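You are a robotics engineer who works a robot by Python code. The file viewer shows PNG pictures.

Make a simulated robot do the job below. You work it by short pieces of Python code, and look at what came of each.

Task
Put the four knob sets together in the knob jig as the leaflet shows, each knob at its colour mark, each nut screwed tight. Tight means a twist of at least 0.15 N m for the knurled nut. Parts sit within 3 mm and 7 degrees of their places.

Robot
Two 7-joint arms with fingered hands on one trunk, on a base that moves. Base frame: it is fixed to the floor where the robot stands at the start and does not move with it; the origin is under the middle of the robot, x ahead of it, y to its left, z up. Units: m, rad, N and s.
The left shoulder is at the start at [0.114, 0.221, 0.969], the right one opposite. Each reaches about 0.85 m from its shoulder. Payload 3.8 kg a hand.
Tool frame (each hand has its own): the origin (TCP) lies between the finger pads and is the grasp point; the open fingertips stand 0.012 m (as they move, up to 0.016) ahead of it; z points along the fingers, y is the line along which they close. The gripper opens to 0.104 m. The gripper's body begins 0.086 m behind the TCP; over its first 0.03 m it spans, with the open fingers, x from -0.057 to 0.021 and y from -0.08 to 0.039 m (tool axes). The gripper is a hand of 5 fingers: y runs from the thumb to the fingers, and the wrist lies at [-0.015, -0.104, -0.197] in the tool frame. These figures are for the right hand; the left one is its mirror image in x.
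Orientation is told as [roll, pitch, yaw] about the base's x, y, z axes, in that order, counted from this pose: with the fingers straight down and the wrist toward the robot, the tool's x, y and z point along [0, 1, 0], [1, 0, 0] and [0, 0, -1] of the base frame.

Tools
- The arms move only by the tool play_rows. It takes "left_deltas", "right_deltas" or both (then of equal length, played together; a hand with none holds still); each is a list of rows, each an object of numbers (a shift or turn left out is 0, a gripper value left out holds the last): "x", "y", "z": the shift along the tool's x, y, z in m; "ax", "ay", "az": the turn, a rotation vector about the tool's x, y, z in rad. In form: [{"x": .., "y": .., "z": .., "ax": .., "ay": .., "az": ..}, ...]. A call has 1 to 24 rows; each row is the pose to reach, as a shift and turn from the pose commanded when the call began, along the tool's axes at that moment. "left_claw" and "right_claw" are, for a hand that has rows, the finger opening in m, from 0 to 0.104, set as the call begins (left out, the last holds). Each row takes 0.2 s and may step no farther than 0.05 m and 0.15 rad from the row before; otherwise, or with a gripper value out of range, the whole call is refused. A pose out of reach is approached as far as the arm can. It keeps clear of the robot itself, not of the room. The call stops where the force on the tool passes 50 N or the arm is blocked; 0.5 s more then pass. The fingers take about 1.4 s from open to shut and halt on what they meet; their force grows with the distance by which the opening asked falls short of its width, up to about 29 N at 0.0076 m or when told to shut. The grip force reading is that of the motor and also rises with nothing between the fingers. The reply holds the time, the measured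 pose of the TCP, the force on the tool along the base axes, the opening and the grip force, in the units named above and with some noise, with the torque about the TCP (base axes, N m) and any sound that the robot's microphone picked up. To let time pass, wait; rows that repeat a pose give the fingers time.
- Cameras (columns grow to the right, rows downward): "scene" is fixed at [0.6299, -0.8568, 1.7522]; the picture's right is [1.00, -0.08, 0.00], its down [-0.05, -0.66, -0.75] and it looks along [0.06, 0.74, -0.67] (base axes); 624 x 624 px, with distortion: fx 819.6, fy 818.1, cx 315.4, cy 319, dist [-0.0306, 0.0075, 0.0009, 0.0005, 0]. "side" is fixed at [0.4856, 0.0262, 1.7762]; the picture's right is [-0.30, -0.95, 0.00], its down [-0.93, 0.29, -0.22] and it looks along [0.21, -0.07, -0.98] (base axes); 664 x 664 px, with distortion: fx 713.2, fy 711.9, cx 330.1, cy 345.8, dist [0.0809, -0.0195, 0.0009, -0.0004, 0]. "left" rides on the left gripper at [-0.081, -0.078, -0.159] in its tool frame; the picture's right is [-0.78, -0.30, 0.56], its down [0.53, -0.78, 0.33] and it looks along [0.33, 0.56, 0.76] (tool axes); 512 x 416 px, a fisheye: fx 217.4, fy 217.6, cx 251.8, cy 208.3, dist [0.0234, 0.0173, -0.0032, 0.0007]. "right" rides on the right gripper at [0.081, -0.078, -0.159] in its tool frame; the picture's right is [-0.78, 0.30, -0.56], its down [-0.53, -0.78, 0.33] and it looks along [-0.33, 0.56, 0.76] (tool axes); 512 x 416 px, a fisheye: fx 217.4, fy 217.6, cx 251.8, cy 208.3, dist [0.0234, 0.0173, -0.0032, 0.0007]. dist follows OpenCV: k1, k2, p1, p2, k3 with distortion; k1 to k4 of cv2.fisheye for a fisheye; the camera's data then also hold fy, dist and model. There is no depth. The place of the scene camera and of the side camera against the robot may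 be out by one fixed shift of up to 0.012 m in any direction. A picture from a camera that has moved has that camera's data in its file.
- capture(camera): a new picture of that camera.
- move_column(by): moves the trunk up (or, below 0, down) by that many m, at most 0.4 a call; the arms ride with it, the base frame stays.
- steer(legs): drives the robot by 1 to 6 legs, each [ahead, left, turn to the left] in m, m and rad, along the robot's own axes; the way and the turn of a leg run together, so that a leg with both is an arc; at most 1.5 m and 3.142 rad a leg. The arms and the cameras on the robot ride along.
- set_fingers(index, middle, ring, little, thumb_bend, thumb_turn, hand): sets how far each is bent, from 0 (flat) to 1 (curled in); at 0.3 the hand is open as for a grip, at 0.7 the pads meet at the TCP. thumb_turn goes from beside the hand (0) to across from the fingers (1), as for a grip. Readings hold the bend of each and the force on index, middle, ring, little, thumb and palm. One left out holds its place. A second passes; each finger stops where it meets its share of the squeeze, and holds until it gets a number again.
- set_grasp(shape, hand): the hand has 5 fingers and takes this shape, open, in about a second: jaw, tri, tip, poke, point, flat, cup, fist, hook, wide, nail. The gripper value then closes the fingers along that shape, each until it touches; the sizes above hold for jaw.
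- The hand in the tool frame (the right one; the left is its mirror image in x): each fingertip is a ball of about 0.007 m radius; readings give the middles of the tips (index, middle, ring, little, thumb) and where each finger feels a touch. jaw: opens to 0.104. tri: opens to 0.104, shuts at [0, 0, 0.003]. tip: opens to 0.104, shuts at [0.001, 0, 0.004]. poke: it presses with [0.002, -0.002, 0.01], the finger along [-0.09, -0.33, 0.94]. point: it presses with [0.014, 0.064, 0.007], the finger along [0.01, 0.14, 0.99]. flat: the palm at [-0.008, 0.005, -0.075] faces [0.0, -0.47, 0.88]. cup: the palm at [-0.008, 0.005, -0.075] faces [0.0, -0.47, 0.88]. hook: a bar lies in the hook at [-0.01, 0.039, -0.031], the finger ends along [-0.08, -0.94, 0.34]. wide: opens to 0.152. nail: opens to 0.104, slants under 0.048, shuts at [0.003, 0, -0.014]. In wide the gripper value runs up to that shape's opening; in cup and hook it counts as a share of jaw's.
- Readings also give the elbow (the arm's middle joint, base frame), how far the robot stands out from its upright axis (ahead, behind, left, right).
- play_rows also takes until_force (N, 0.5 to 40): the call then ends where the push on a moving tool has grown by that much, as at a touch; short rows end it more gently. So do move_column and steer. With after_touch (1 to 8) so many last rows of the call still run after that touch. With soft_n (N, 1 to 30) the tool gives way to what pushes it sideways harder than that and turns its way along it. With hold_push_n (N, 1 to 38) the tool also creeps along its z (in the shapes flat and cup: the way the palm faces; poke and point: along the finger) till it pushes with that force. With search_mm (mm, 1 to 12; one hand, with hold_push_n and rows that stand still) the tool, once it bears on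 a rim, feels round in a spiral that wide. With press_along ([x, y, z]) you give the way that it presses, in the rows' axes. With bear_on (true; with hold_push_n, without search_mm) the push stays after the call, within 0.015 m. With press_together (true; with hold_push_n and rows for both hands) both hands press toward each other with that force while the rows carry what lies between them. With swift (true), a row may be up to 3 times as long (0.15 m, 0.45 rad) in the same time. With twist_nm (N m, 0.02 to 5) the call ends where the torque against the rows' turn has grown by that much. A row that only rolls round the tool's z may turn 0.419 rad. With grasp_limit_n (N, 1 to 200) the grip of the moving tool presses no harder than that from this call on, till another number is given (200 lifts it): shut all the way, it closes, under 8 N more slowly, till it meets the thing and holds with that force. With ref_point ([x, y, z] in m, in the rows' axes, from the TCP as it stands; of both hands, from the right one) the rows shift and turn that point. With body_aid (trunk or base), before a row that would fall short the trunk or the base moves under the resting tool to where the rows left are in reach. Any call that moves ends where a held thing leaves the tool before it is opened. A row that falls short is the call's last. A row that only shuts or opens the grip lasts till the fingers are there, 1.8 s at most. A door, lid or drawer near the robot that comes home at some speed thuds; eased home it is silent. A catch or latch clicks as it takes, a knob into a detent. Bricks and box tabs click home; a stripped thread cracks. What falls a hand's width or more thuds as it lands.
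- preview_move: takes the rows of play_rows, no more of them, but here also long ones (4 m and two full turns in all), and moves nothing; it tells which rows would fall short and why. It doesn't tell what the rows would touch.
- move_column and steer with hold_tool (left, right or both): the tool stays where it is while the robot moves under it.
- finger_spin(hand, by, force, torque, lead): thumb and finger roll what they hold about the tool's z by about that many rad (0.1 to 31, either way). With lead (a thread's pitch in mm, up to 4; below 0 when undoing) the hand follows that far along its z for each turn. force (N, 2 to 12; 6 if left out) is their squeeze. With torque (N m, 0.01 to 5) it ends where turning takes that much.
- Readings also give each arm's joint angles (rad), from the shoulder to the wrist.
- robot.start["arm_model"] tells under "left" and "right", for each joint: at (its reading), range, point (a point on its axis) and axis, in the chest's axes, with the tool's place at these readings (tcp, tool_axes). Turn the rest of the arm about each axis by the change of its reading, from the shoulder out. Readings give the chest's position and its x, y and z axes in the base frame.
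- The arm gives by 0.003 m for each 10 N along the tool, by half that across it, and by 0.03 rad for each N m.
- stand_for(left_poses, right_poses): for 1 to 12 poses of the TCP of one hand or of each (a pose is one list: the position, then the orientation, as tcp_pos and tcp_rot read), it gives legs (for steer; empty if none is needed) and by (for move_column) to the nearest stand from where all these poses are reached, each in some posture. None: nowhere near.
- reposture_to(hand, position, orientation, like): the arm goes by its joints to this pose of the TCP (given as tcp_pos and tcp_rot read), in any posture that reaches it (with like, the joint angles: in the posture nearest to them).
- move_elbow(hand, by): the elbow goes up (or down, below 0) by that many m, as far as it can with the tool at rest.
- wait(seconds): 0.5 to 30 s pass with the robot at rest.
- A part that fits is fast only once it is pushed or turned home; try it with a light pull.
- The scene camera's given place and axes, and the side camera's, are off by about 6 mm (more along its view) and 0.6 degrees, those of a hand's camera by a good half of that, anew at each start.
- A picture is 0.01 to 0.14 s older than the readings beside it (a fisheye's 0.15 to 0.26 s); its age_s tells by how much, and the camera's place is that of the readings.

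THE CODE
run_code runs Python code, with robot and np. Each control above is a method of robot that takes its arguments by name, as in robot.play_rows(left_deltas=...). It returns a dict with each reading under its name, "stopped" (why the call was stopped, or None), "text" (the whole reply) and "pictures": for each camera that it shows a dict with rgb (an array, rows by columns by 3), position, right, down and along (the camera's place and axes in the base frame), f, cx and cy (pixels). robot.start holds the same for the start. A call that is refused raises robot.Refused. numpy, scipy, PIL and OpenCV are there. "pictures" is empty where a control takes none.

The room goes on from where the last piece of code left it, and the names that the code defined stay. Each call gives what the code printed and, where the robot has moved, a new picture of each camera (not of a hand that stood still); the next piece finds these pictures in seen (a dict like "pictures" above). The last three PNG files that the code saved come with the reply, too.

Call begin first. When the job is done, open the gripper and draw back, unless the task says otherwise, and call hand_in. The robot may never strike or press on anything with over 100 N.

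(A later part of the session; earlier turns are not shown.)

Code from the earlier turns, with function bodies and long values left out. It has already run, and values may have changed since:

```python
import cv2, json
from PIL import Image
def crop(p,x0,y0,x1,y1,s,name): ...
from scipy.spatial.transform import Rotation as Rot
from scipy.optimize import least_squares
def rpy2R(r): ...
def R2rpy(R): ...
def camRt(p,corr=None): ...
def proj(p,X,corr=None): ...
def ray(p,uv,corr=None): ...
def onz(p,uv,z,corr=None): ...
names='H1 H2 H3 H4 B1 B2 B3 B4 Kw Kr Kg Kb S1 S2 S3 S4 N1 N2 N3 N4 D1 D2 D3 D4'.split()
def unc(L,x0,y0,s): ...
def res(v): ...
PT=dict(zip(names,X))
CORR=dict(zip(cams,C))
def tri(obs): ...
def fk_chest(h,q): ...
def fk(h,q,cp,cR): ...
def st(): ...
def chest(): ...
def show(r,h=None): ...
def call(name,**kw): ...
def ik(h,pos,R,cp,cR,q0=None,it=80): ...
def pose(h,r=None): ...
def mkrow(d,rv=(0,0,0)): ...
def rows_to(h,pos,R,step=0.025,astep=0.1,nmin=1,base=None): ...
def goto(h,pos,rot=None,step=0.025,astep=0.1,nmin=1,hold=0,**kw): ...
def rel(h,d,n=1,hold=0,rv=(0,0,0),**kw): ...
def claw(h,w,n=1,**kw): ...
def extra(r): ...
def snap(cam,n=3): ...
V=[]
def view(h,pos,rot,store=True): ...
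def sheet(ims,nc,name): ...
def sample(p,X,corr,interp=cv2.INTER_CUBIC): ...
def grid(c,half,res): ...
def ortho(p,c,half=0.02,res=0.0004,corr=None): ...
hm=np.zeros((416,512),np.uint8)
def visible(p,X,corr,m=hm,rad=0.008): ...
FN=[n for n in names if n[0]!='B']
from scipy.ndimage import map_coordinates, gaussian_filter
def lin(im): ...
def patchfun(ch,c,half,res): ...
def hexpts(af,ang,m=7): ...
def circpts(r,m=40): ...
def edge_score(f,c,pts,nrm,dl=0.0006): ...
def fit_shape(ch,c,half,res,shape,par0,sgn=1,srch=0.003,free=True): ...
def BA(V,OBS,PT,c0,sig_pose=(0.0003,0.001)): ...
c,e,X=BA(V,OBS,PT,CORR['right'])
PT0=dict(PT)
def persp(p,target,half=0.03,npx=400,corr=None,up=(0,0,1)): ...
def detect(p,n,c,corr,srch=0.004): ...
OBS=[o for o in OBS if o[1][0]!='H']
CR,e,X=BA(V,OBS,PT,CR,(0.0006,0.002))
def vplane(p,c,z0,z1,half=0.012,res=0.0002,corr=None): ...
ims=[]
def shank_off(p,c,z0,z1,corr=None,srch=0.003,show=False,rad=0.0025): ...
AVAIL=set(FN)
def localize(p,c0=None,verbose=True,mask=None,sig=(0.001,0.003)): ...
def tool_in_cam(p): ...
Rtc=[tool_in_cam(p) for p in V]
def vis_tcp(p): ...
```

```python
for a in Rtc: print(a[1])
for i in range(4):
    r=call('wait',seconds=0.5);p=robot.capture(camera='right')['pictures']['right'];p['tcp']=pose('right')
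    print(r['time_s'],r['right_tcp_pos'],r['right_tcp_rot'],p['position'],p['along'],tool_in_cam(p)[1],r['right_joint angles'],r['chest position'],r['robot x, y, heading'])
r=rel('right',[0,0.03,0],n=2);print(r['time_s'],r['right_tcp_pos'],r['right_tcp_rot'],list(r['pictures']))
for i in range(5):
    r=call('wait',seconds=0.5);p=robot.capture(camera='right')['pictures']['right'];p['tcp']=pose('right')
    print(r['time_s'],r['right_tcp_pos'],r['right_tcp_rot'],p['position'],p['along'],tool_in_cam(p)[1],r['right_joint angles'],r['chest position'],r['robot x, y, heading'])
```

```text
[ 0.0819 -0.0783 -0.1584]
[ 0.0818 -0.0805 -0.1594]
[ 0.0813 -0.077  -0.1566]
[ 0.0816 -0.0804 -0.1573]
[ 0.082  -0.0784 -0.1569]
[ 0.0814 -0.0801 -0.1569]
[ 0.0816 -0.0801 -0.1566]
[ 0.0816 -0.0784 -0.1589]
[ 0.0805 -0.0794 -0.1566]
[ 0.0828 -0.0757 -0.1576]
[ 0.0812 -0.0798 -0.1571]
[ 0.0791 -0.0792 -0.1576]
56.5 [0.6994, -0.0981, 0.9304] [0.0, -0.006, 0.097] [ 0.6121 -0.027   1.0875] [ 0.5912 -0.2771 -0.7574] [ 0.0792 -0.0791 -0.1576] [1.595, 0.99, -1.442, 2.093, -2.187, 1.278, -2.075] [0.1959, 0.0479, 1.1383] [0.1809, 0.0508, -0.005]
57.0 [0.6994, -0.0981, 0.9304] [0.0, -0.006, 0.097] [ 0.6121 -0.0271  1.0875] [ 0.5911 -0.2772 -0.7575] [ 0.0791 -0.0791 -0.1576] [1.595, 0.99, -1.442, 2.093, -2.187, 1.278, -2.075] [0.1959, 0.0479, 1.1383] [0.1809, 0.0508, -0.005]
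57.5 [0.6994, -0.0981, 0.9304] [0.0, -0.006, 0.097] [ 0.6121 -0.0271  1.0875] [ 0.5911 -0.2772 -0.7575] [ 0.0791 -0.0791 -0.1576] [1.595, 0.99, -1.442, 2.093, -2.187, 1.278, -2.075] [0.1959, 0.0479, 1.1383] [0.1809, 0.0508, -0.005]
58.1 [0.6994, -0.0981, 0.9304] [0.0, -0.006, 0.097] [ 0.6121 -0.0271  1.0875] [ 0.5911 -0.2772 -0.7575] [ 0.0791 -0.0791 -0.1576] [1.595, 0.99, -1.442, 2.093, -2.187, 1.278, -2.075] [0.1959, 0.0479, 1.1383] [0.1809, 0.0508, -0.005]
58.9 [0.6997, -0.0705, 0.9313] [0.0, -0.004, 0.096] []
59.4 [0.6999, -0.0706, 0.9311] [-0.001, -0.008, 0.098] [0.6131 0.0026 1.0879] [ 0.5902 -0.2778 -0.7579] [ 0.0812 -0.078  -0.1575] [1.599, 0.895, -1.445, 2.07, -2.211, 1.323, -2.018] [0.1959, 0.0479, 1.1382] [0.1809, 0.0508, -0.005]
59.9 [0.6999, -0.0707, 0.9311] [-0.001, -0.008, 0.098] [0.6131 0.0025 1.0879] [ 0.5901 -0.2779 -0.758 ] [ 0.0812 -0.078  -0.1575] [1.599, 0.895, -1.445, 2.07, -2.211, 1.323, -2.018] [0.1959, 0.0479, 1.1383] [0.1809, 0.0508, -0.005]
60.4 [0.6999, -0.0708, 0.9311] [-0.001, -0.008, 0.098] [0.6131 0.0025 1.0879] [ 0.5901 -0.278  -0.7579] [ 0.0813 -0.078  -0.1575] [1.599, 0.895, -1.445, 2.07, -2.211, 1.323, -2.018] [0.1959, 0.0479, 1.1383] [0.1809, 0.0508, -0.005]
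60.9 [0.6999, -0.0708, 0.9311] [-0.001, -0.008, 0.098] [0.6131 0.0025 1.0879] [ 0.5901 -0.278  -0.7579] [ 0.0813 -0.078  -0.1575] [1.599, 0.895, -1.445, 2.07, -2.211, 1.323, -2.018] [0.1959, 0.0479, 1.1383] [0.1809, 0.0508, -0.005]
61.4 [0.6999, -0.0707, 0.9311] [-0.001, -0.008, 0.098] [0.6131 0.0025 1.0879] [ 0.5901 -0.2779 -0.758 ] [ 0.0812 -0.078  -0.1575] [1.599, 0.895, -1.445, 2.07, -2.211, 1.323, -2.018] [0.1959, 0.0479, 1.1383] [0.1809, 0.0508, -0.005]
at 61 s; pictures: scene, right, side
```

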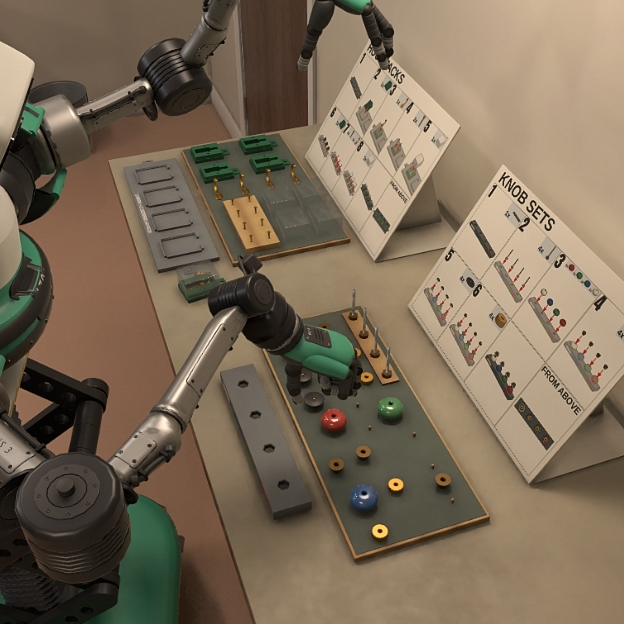

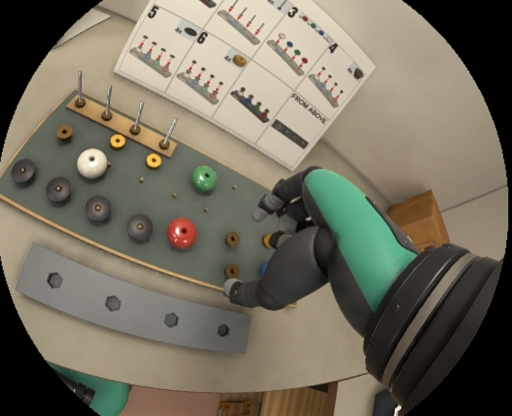

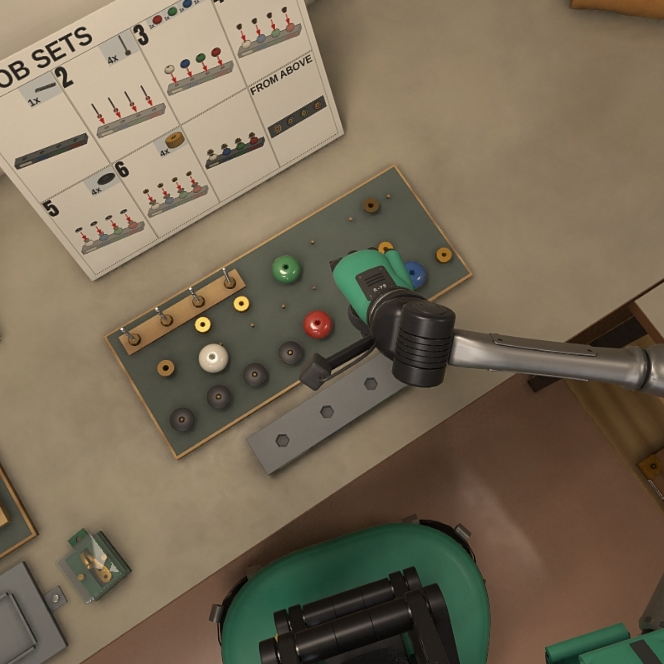

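```python
def orth(R):
    U,_,Vt=np.linalg.svd(R);return U@Vt
MR={'right':orth(np.mean([a[0] for a in Rtc],0))};Mt={'right':np.array([0.081,-0.078,-0.159])}
Sx=np.diag([-1,1,1.]);MR['left']=Sx@MR['right']@np.diag([-1,1,1.]);Mt['left']=Sx@Mt['right']
def cam_tcp(p,h,vis=False):
    R,t=camRt(p)
    if vis:
        base=CR if h=='right' else CL
        R0_,t0_=camRt(p,base);R1,t1=camRt(p,p['corr']);D=R1@R0_.T;t=D@(t-t0_)+t1;R=D@R
    tR=R@MR[h].T;return t-tR@Mt[h],tR
def pose(h,r=None):
    return cam_tcp(robot.capture(camera=h)['pictures'][h],h)
def look(h='right',n=3,loc=True,verbose=True):
    p=snap(h,n);p['tcp']=cam_tcp(p,h);p['corr']=(CR if h=='right' else CL).copy()
    if loc: localize(p,verbose=verbose)
    p['vt']=cam_tcp(p,h,True)
    return p
p0=look();print(p0['tcp'][0],R2rpy(p0['tcp'][1]),p0['vt'][0])
for d in ([.001,0,0],[.001,0,0],[-.001,0,0],[-.001,0,0],[0,.0005,0],[0,.0005,0],[0,-.001,0],[0,0,-.001],[0,0,-.005],[0,0,.001]):
    rel('right',d,hold=1);p=look(verbose=False)
    print(d,np.round((p['tcp'][0]-p0['tcp'][0])*1e3,2),np.round((p['vt'][0]-p0['vt'][0])*1e3,2),np.round((p['vt'][0]-p['tcp'][0])*1e3,2),R2rpy(p['vt'][1]));p0=p
```

```text
loc 15 e [-0.67 -0.2  -0.64 -0.06  0.05  0.95] med px 0.17 bad []
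[ 0.6995 -0.0705  0.9294] [-0.001  -0.0053  0.0984] [ 0.699  -0.0697  0.9296]
[0.001, 0, 0] [ 1.16 -0.27  0.83] [ 0.01 -0.09 -0.04] [-1.65  0.99 -0.7 ] [ 0.0002 -0.0056  0.0978]
[0.001, 0, 0] [-0.02  0.09 -0.11] [ 1.21  0.01 -0.44] [-0.41  0.91 -1.04] [ 0.0001 -0.0061  0.0979]
[-0.001, 0, 0] [-1.44  1.94 -0.84] [-0.07  0.08  0.13] [ 0.95 -0.96 -0.06] [-0.001  -0.0068  0.0977]
[-0.001, 0, 0] [-1.01 -0.4  -1.16] [-0.89 -0.01 -0.62] [ 1.08 -0.56  0.48] [-0.0002 -0.0077  0.0982]
[0, 0.0005, 0] [ 0.08 -0.12  0.5 ] [-0.6   0.02 -0.32] [ 0.39 -0.42 -0.35] [-0.0003 -0.0058  0.0974]
[0, 0.0005, 0] [-0.16  0.61  0.73] [0.09 0.41 0.43] [ 0.64 -0.62 -0.64] [ 0.0005 -0.0061  0.0974]
[0, -0.001, 0] [ 0.92 -0.59 -1.21] [-0.43 -0.25  0.31] [-0.72 -0.28  0.87] [-0.0008 -0.0058  0.0976]
[0, 0, -0.001] [ 0.09  0.1  -0.2 ] [ 0.23 -0.03 -0.46] [-0.58 -0.41  0.61] [-0.0009 -0.0061  0.0971]
[0, 0, -0.005] [-0.32  0.29 -5.54] [ 0.74  0.61 -4.27] [ 0.48 -0.09  1.88] [ 0.0004 -0.0052  0.0978]
[0, 0, 0.001] [0.83 0.61 1.76] [ 0.25  0.07 -1.42] [-0.09 -0.62 -1.3 ] [ 0.0002 -0.0058  0.0981]
at 67 s; pictures: scene, right, side
```

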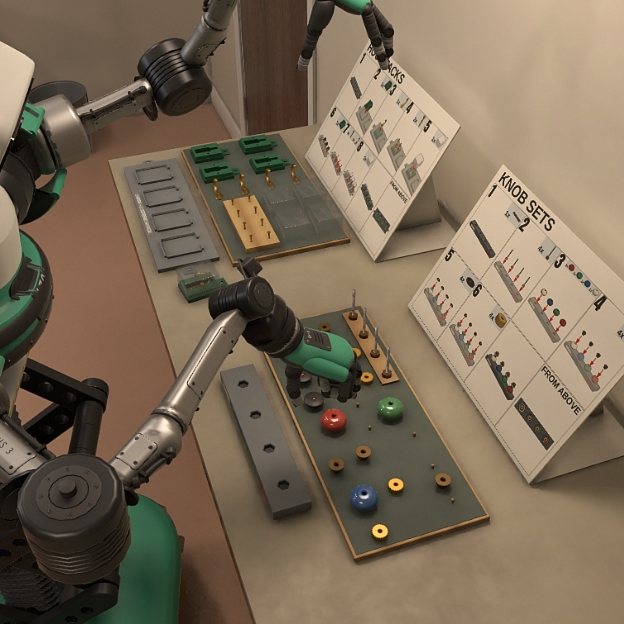

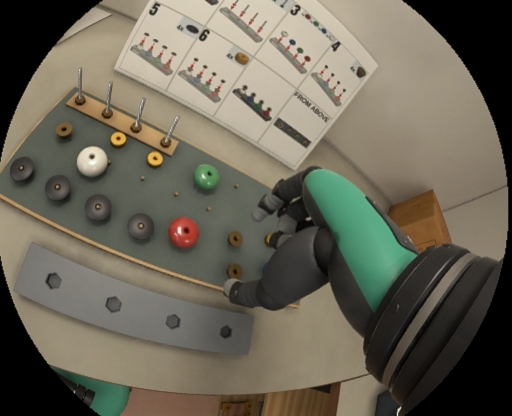

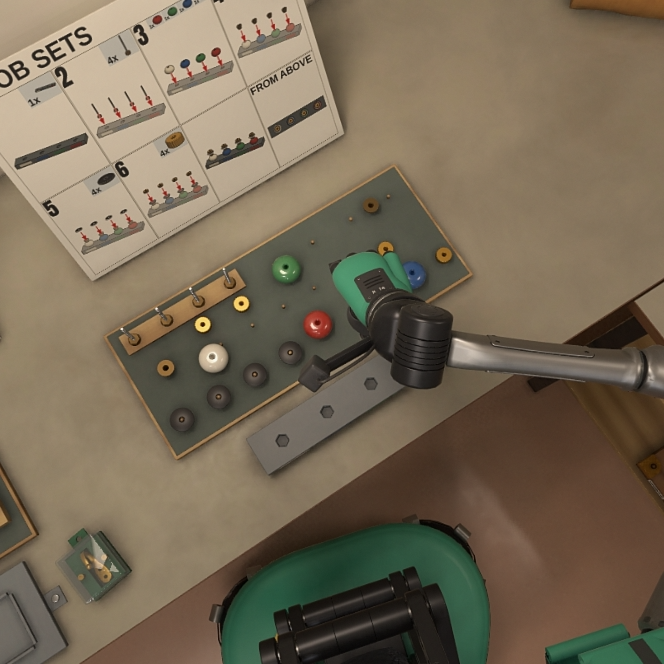

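```python
def lkmove(pa,pb,h='right'):
    ga=cv2.cvtColor(pa['rgb'],cv2.COLOR_RGB2GRAY);gb=cv2.cvtColor(pb['rgb'],cv2.COLOR_RGB2GRAY)
    m=(cv2.dilate(hm,np.ones((15,15),np.uint8))==0).astype(np.uint8)
    f=cv2.goodFeaturesToTrack(ga,400,0.01,5,mask=m)
    g,s,_=cv2.calcOpticalFlowPyrLK(ga,gb,f,None,winSize=(11,11),maxLevel=2,criteria=(3,50,1e-3))
    f=f[s[:,0]==1,0];g=g[s[:,0]==1,0]
    t,d=ray(pa,f,pa['corr']);lam=(0.815-t[2])/d[:,2];X=t+d*lam[:,None]
    a=np.array([0.8776,0.2507,0.805]);nrm=np.cross(np.array([0.988,-0.1512,0.805])-a,np.array([1.0218,0.2905,1.0635])-a)
    l2=((a-t)@nrm)/(d@nrm);X2=t+d*l2[:,None];lf=(l2>0)&(X2[:,2]>0.81)
    X[lf]=X2[lf];u=X[:,0]*.964+X[:,1]*.266;ok=(u>0.5)&(u<1.1)&(np.abs(X[:,1])<0.3)
    X=X[ok];g=g[ok]
    s=least_squares(lambda e:((proj(pa,X,pa['corr']+e)-g)/0.05).ravel(),np.zeros(6),loss='cauchy',x_scale=.001)
    q=dict(pa);q['corr']=pa['corr']+s.x
    return cam_tcp(q,h,True)[0]-cam_tcp(pa,h,True)[0],len(X),np.median(np.abs(s.fun))*.05
call('wait',seconds=0.5)
p0=look(verbose=False);pr=p0;cum=np.zeros(3)
for d in ([0,0,0],[.001,0,0],[.001,0,0],[.001,0,0],[-.001,0,0],[-.001,0,0],[-.001,0,0],[0,.0005,0],[0,.0005,0],[0,.0005,0],[0,-.0015,0],[0,0,-.001],[0,0,-.003],[0,0,.001],[0,0,.003]):
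    rel('right',d,hold=1);call('wait',seconds=0.5);p=look(verbose=False);cum+=d
    m,n,e=lkmove(pr,p)
    print(np.round(cum*1e3,1),'LK',np.round(m*1e3,2),n,'%.2f'%e,'vt',np.round((p['vt'][0]-pr['vt'][0])*1e3,2),'cam',np.round((p['tcp'][0]-pr['vt'][0])*1e3,2),'rd',np.round((np.array(st()['right_tcp_pos'])-pr['vt'][0])*1e3,2))
```

```text
[0. 0. 0.] LK [-0.01  0.01  0.03] 284 0.06 vt [ 0.13 -0.   -0.24] cam [0.87 0.47 0.47] rd [1.38 0.43 0.71]
[1. 0. 0.] LK [ 1.29  0.07 -0.43] 284 0.03 vt [ 1.37 -0.04 -0.69] cam [ 1.7  -0.21  0.55] rd [ 1.58 -0.37 -0.19]
[2. 0. 0.] LK [ 1.49 -0.98  0.08] 284 0.07 vt [ 1.55 -0.99 -0.03] cam [ 2.14 -1.13  0.52] rd [ 2.98 -1.47  1.21]
[3. 0. 0.] LK [ 2.71 -1.01 -0.28] 284 0.04 vt [ 2.74 -1.15 -0.53] cam [ 3.42 -2.05 -0.53] rd [ 3.08 -1.87  0.61]
[2. 0. 0.] LK [ 2.13 -1.07  0.3 ] 280 0.12 vt [ 2.19 -1.23  0.01] cam [ 2.93 -1.98 -0.21] rd [ 2.88 -1.47  1.81]
[1. 0. 0.] LK [ 1.38 -0.83 -0.55] 284 0.06 vt [ 1.41 -0.84 -0.71] cam [ 0.49 -0.95 -0.56] rd [ 2.38 -1.57  1.01]
[0. 0. 0.] LK [ 0.22 -0.69  0.6 ] 284 0.11 vt [ 0.42 -0.63  0.2 ] cam [ 0.33 -0.9   0.68] rd [ 0.38 -0.67  0.61]
[0.  0.5 0. ] LK [ 0.19 -0.66  0.29] 284 0.03 vt [ 0.42 -0.58  0.09] cam [ 0.32 -0.88  0.67] rd [ 0.28 -0.57  0.51]
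[0. 1. 0.] LK [-0.14  0.37 -0.32] 284 0.08 vt [ 0.02  0.47 -0.52] cam [ 0.28 -0.3  -0.59] rd [0.48 1.03 0.01]
[0.  1.5 0. ] LK [-0.14  0.41 -0.33] 284 0.04 vt [-0.06  0.4  -0.49] cam [ 0.3  -0.3  -0.48] rd [0.48 1.03 0.11]
[0. 0. 0.] LK [ 0.07 -0.6   0.17] 284 0.02 vt [ 0.26 -0.47  0.07] cam [ 0.94 -0.09 -0.35] rd [ 0.68 -1.37  0.31]
[ 0.  0. -1.] LK [ 0.39 -0.64 -1.16] 284 0.06 vt [ 0.31 -0.54 -1.14] cam [ 0.56 -0.19 -1.21] rd [ 1.78 -0.97 -1.09]
[ 0.  0. -4.] LK [ 0.5  -1.67 -4.73] 282 0.11 vt [ 0.59 -1.61 -4.71] cam [-0.51 -2.33 -3.98] rd [ 0.48 -1.77 -3.69]
[ 0.  0. -3.] LK [-0.14 -0.51 -4.01] 284 0.05 vt [-0.17 -0.61 -3.99] cam [-0.39 -0.94 -4.05] rd [ 0.68 -0.07 -2.49]
[0. 0. 0.] LK [ 0.08 -1.55 -1.33] 284 0.05 vt [ 0.2  -1.42 -1.34] cam [ 0.67 -0.92 -1.04] rd [ 2.38 -1.77 -0.19]
at 83 s; pictures: scene, side
```

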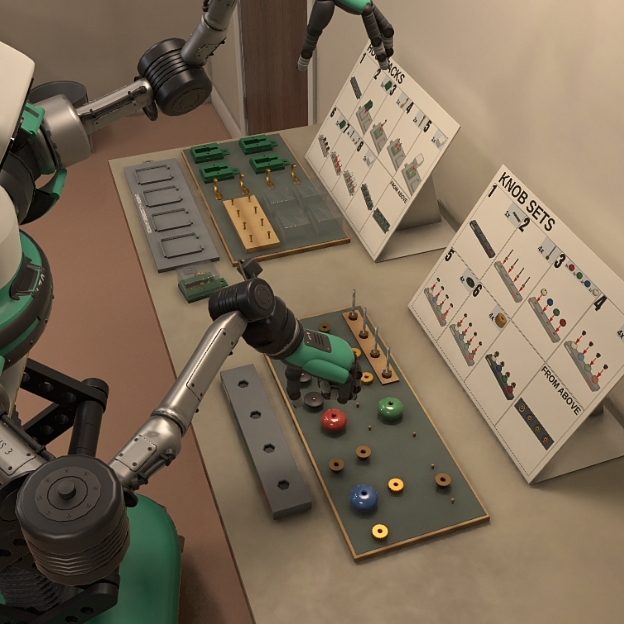

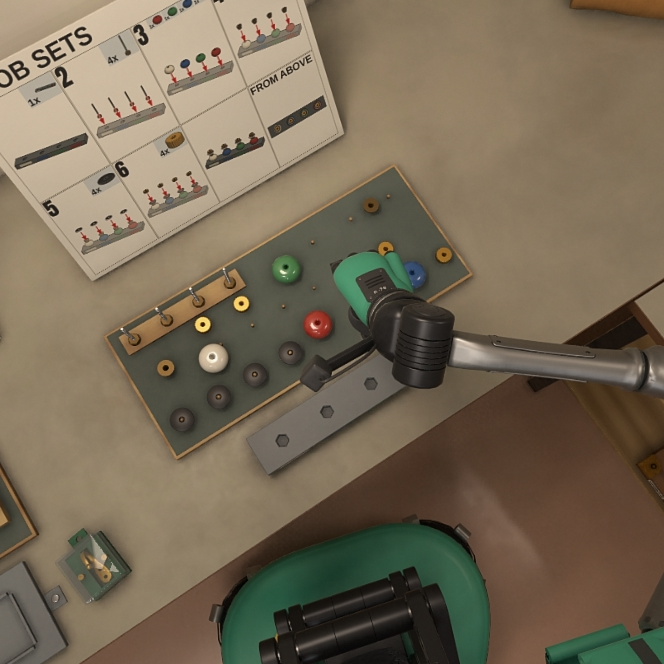

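```python
def tips(h='right'): return np.array(st()[h+'_fingertips'])
def tool2w(p,x):
    tp,tR=p['vt'];return tp+np.array(x)@tR.T
def mark(im,uv,col=(255,0,0),r=3):
    for u in np.reshape(uv,(-1,2)): cv2.circle(im,(int(round(u[0]*16)),int(round(u[1]*16))),int(r*16),col,1,cv2.LINE_AA,4)
def zoom(p,cen=(250,250),half=50,s=8,pts=None,lines=None):
    x0,y0=int(cen[0]-half),int(cen[1]-half)
    M=np.array([[1/s,0,x0+.5/s-.5],[0,1/s,y0+.5/s-.5]])
    im=cv2.warpAffine(p['rgb'],M,(2*half*s,2*half*s),flags=cv2.INTER_CUBIC|cv2.WARP_INVERSE_MAP)
    f=lambda X:(proj(p,np.array(X),p.get('corr'))-[x0,y0]+.5)*s-.5
    if pts is not None: mark(im,f(pts))
    for L,col in (lines or []):
        cv2.polylines(im,[np.round(f(L)*16).astype(np.int32)],False,col,1,cv2.LINE_AA,4)
    return im
def ring(c,r,R=np.eye(3),n=49):
    a=np.linspace(0,2*np.pi,n);return np.array(c)+np.c_[r*np.cos(a),r*np.sin(a),0*a]@R.T
def ball(p,c,r):
    R,t=camRt(p,p['corr']);d=c-t;d/=np.linalg.norm(d);a=np.cross(d,[0,0,1]);a/=np.linalg.norm(a);return ring(c,r,np.c_[a,np.cross(d,a),d])
ims=[]
for w in (0.025,0.014,0.009,0.005,0.0,0.025):
    r=claw('right',w,n=2);r=call('wait',seconds=0.5);print(w,r['right_width'],tips()[[0,4]].ravel(),r['right_finger forces'])
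    p=look(loc=False);T_=tool2w(p,tips()[[0,4]])
    ims.append(zoom(p,(252,250),45,5,pts=[tool2w(p,[0,0,0.003])],lines=[(ball(p,t,0.007),(0,255,0)) for t in T_]))
sheet(ims,3,'a.png')
```

```text
0.025 0.0241 [-0.0004  0.019   0.004  -0.0001 -0.0203  0.0033] [0.0, 0.0, 0.0, 0.1, 0.1, 0.0]
0.014 0.0144 [ 0.0006  0.0141  0.0041 -0.0003 -0.0145  0.0032] [0.0, 0.1, 0.0, 0.1, 0.0, 0.0]
0.009 0.0079 [ 0.0008  0.0113  0.0039  0.0003 -0.0133  0.0036] [0.0, 0.0, 0.1, 0.1, 0.0, 0.1]
0.005 0.0057 [ 0.0013  0.0096  0.0037  0.0005 -0.011   0.0032] [0.0, 0.1, 0.0, 0.1, 0.0, 0.1]
0.0 0.0 [ 0.0046 -0.0164 -0.0052 -0.0054  0.0083 -0.0056] [0.1, 0.1, 0.1, 0.0, 0.1, 0.0]
0.025 0.0257 [ 0.0013  0.0209  0.0041  0.0003 -0.0204  0.0023] [0.0, 0.1, 0.0, 0.0, 0.0, 0.0]
at 93 s; pictures: scene, right, side, a.png
```

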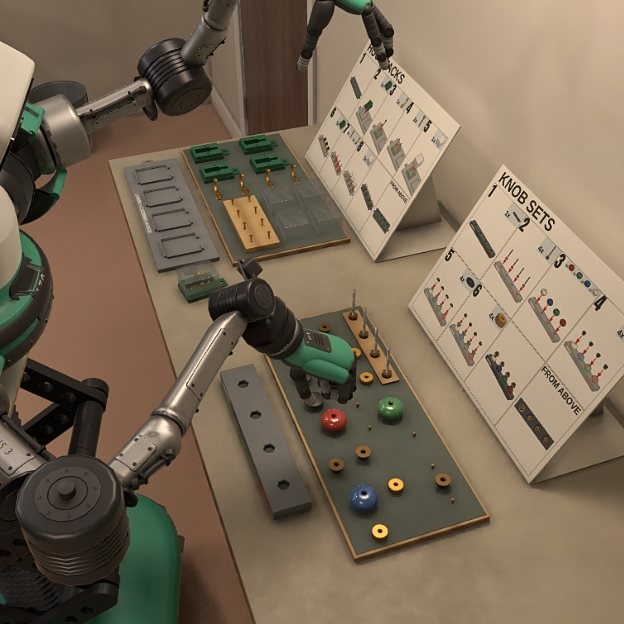

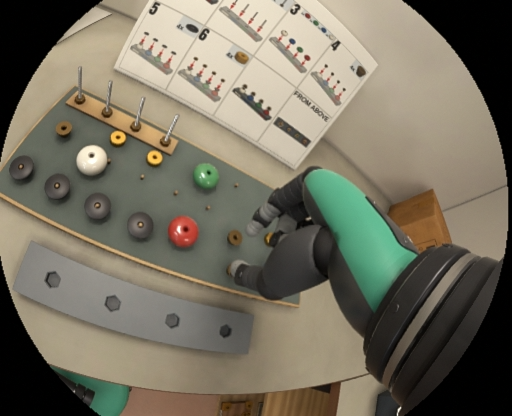

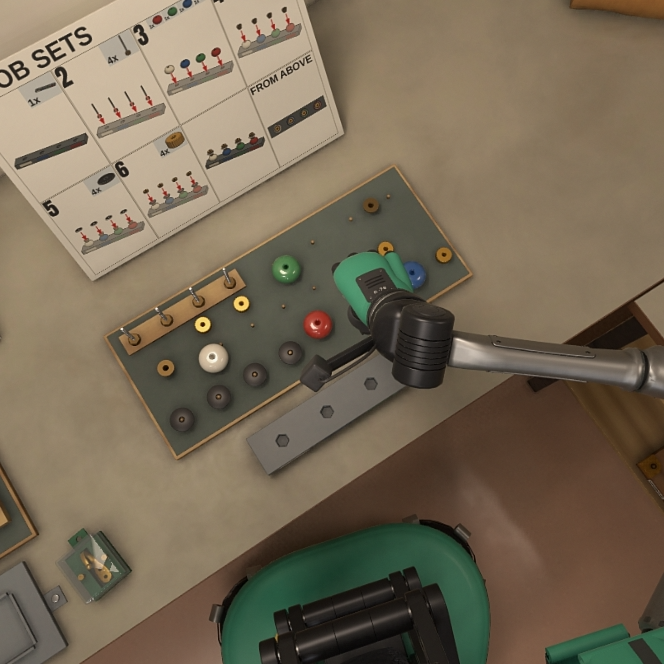

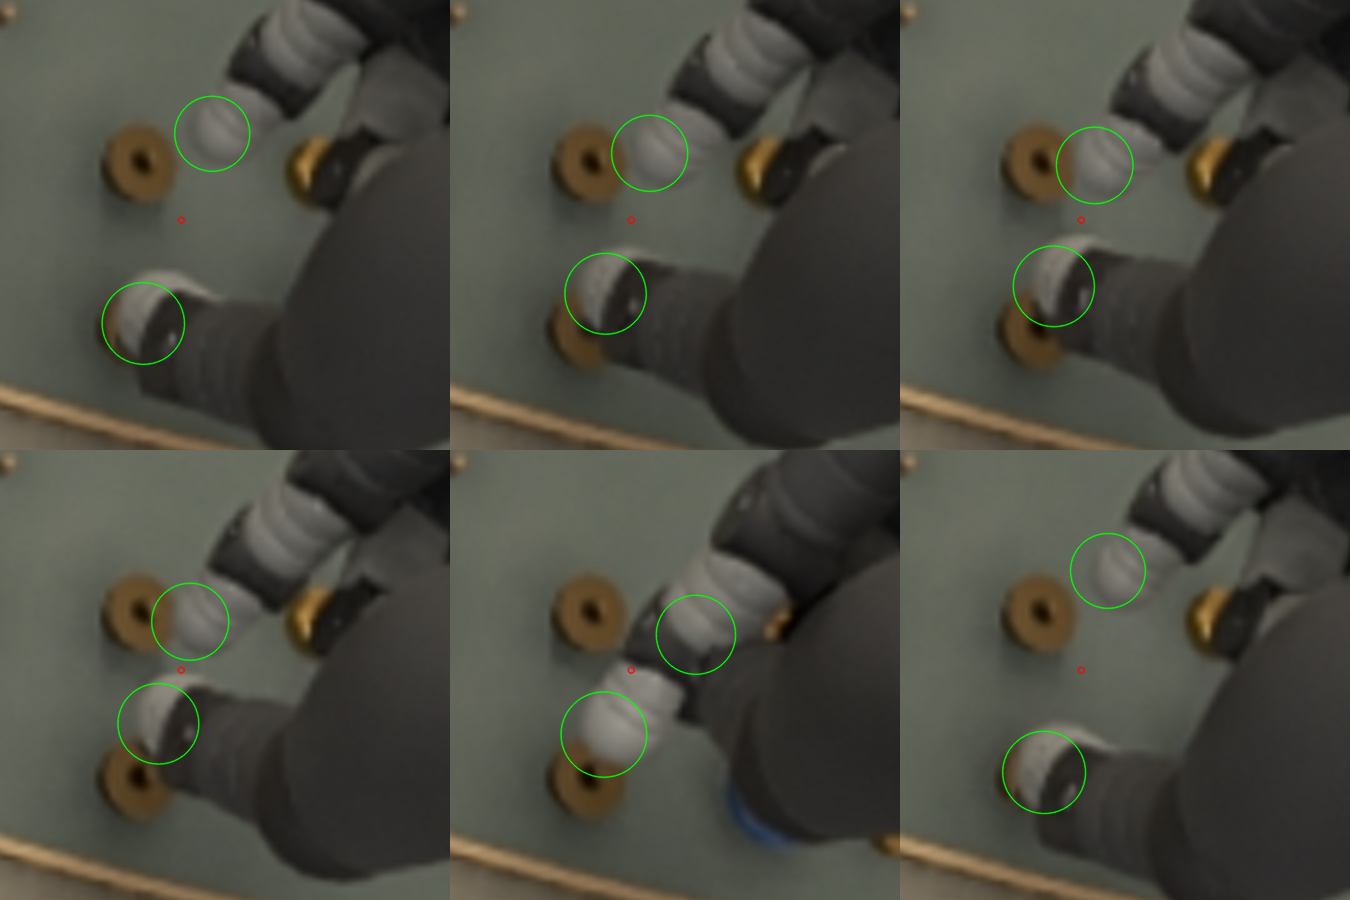

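```python
def settle(): return call('wait',seconds=0.5)
def servo(h,pos,rot,tol=0.0006,it=3,verbose=True,off=(0,0,0)):
    R=rot if np.ndim(rot)==2 else rpy2R(rot)
    for k in range(it+1):
        settle();p=look(h,verbose=False);tp,tR=p['vt']
        err=np.array(pos)-(tp+tR@np.array(off));rv=Rot.from_matrix(R@tR.T).as_rotvec()
        if verbose: print(' servo err',np.round(err*1e3,2),np.round(rv*1e3,1))
        if (np.linalg.norm(err[:2])<tol and abs(err[2])<max(2*tol,.001) and np.linalg.norm(rv)<0.012) or k==it: return p
        if np.linalg.norm(rv)<0.006: rv=rv*0
        else: err=np.array(pos)-R@np.array(off)-tp
        rel(h,err,n=max(1,int(np.ceil(np.linalg.norm(err)/0.008))),rv=rv,hold=1)
YB=0.27
goto('right',np.r_[PT['B4'][:2],0.925],[0,0,YB])
p=servo('right',np.r_[PT['B4'][:2],0.897],[0,0,YB])
def boltlines(c,z0=0.823,z1=0.879): return [(np.array([np.r_[c[:2],z0],np.r_[c[:2],z1]]),(255,0,0)),(ring(np.r_[c[:2],z1],.0025),(255,0,0))]
im=zoom(p,(235,245),60,8,pts=[tool2w(p,[0,0,0.003])],lines=boltlines(PT['B4'])+boltlines(PT['B3']))
Image.fromarray(im).save('a.png')
```

```text
servo err [  1.62   0.41 -27.66] [ 8.  -9.1 -1.5]
 servo err [ 0.32 -0.88  0.51] [ 1.3 -0.6 -1.7]
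 servo err [ 0.31 -0.77  0.31] [ 1.1  0.1 -1.5]
 servo err [-0.89  0.24 -0.25] [ 1.3  0.6 -2.1]
at 99 s; pictures: scene, right, side, a.png
```

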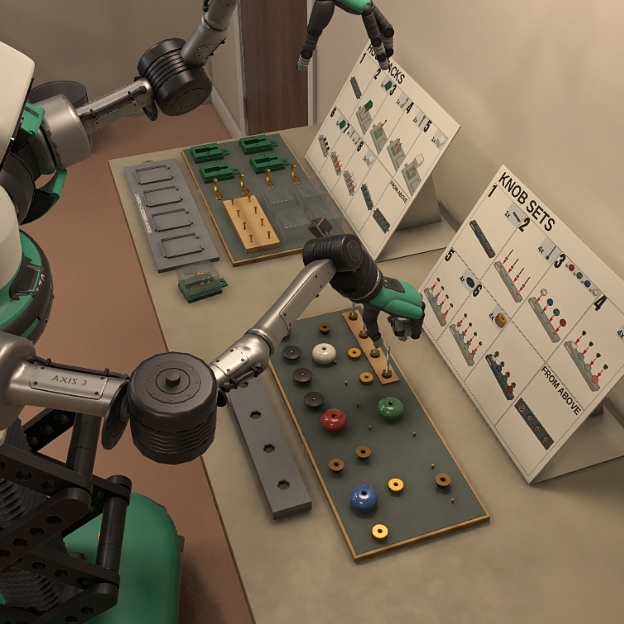

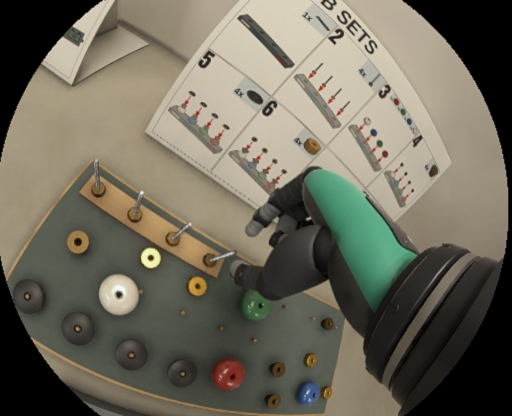

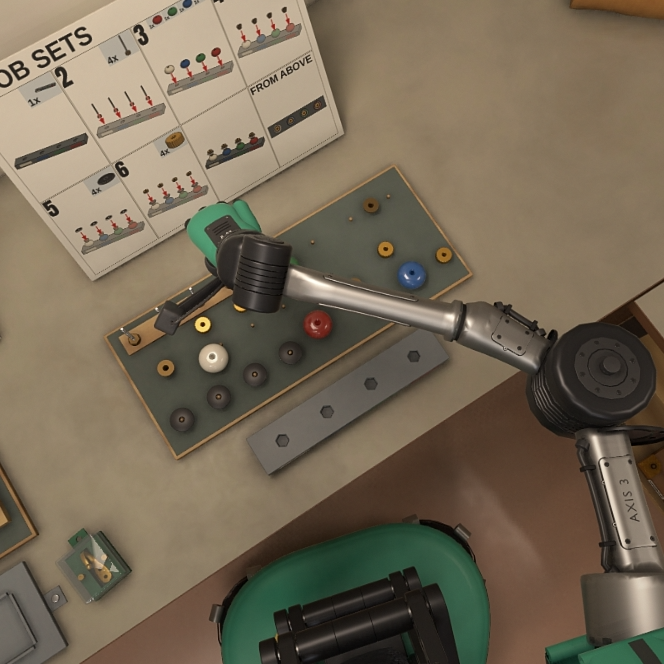

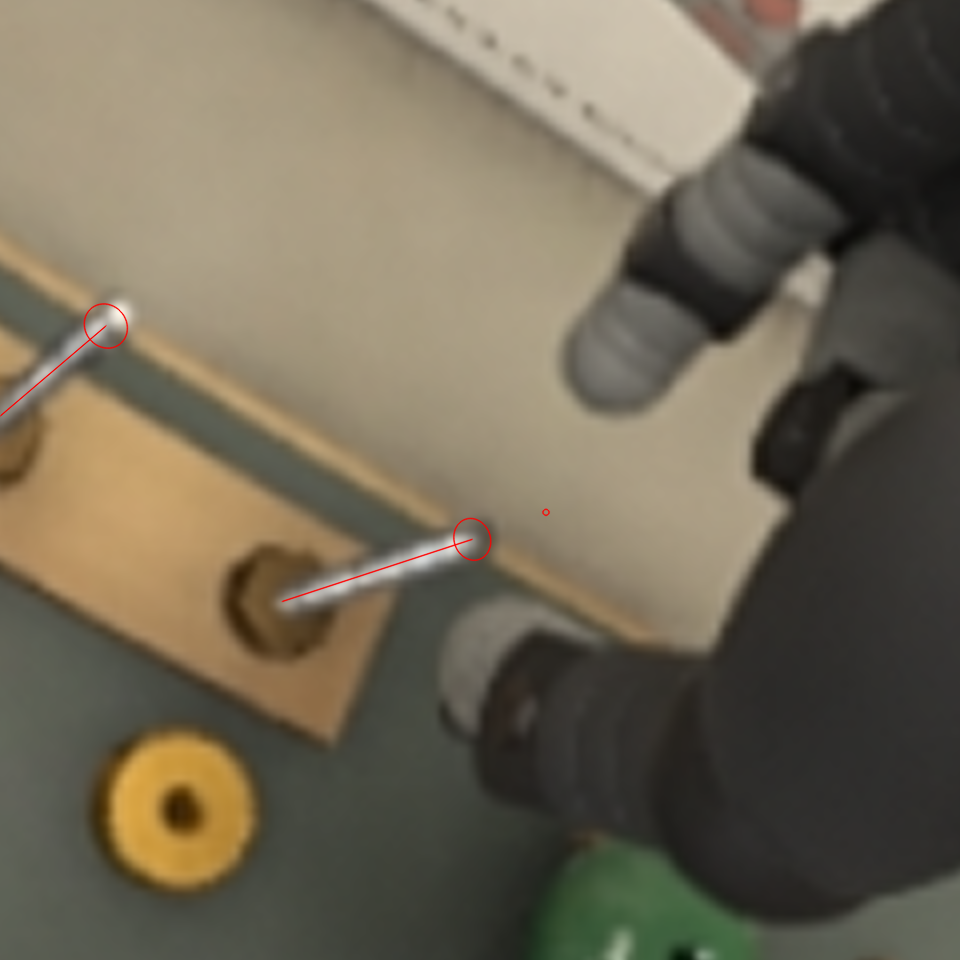

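```python
pA=p
p=servo('right',np.r_[PT['B4'][:2],0.863],[0,0,YB],it=2)
r=claw('right',0.014,n=2);settle();p=look();print(tips()[[0,4]]);T_=tool2w(p,tips()[[0,4]])
im=zoom(p,(240,245),45,10,pts=[tool2w(p,[0,0,0.003])],lines=boltlines(PT['B4'])+[(ball(p,t,0.007),(0,255,0)) for t in T_])
Image.fromarray(im).save('a.png')
ps=snap('scene');ps['corr']=CORR['scene']
Image.fromarray(zoom(ps,(388,345),40,10)).save('b.png')
```

```text
servo err [ -1.03   0.42 -34.  ] [ 0.2 -0.9 -1.8]
 servo err [-0.09  0.72 -0.52] [-1.6 -1.3 -2.4]
 servo err [ 0.25 -0.26  0.24] [-2.5 -0.6 -2.1]
loc 8 e [-0.19 -0.05  0.08 -0.06 -0.35  0.89] med px 0.12 bad []
[[ 0.001   0.0136  0.0037]
 [ 0.0001 -0.0148  0.003 ]]
at 104 s; pictures: scene, right, side, a.png, b.png
```

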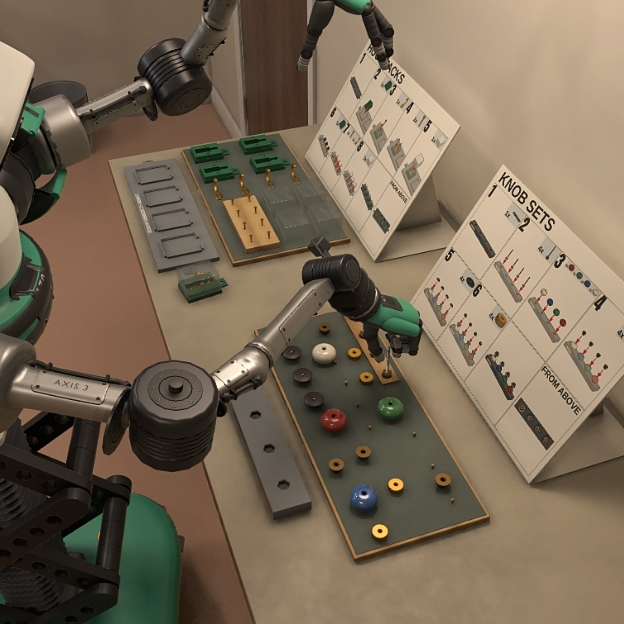

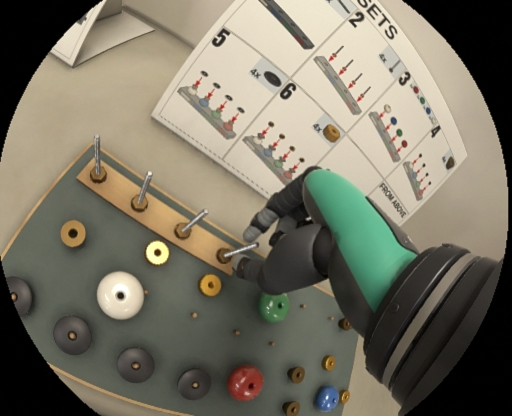

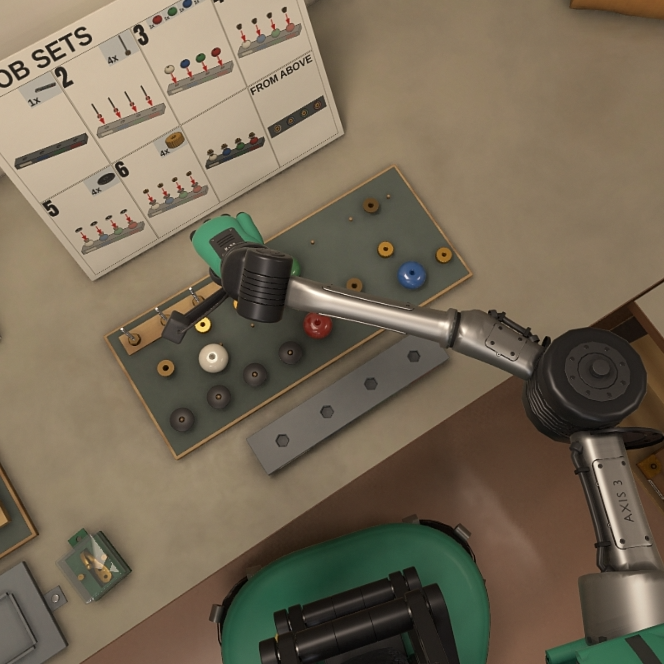

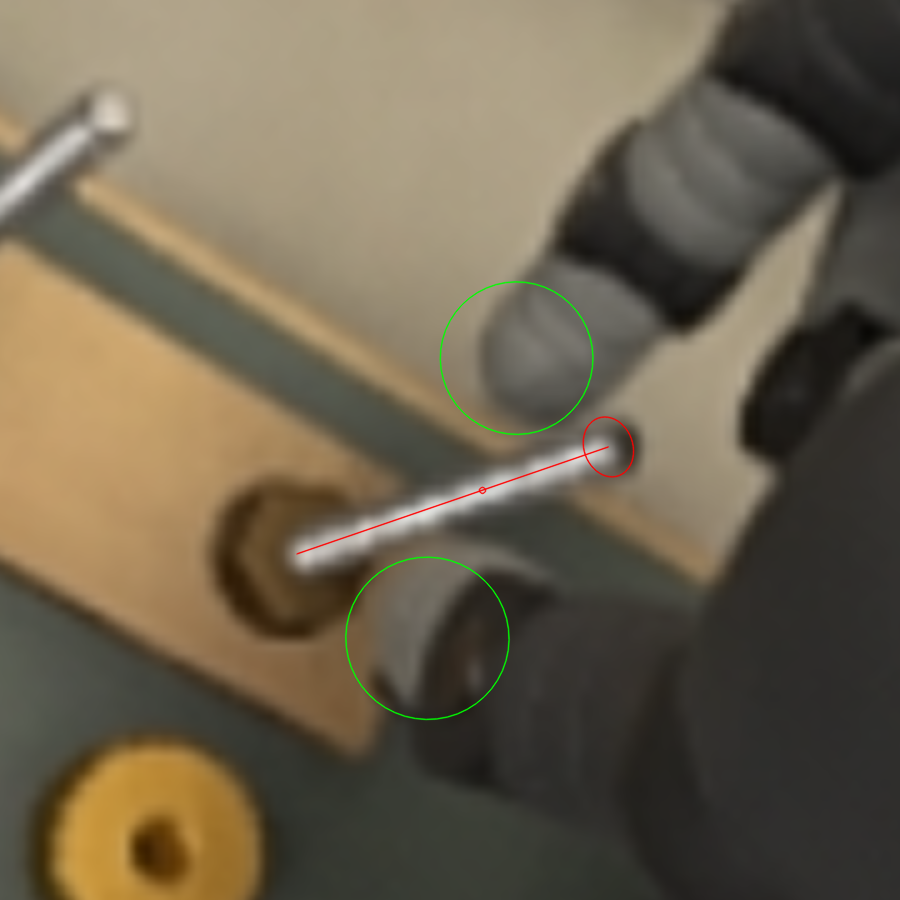

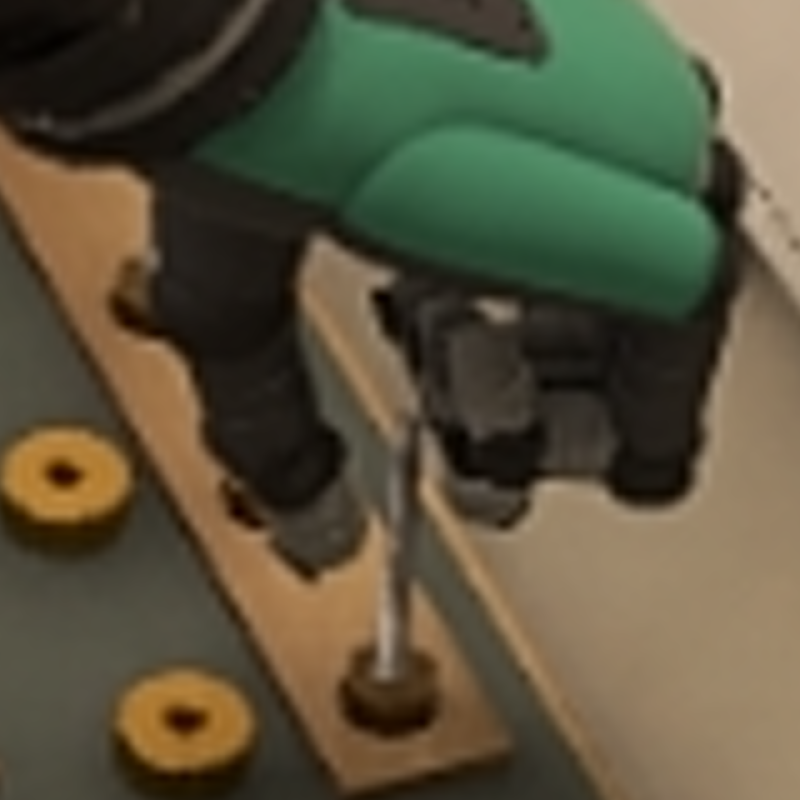

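```python
pB=p
r=claw('right',0.002,n=3,grasp_limit_n=7);print(extra(r));r=settle();show(r,'right');print(tips()[[0,4]],[l for l in r['text'].split('\n') if 'touch' in l])
p=look();T_=tool2w(p,tips()[[0,4]])
im=zoom(p,(240,245),45,10,pts=[tool2w(p,[0,0,0.003])],lines=boltlines(PT['B4']))
Image.fromarray(im).save('a.png')
ps=snap('scene');ps['corr']=CORR['scene']
Image.fromarray(zoom(ps,(388,345),40,10)).save('b.png')
```

```text
["right joints allow a turn about the tool's z of: [1.396, -0.349]"]
t=106.1 stopped=None
 right pos [0.811  0.0716 0.8637] rot [0.003 0.    0.273] F [0.4, -0.4, -0.7] M [0.0, -0.04, 0.04] w 0.0006 gf 7.0 ff [6.6, 0.0, 0.0, 0.0, 6.6, 0.0] q [ 1.54  0.31 -1.51  1.33 -2.23  1.07 -2.26]
[[ 0.0022  0.0059  0.0042]
 [ 0.0014 -0.0079  0.0023]] ['right_touch: [[0.0013, 0.0024, 0.0037], -, -, -, [0.0003, -0.0035, 0.0024]]']
loc 8 e [-0.2  -0.05  0.07 -0.   -0.01  0.98] med px 0.13 bad []
at 106 s; pictures: scene, right, side, a.png, b.png
```

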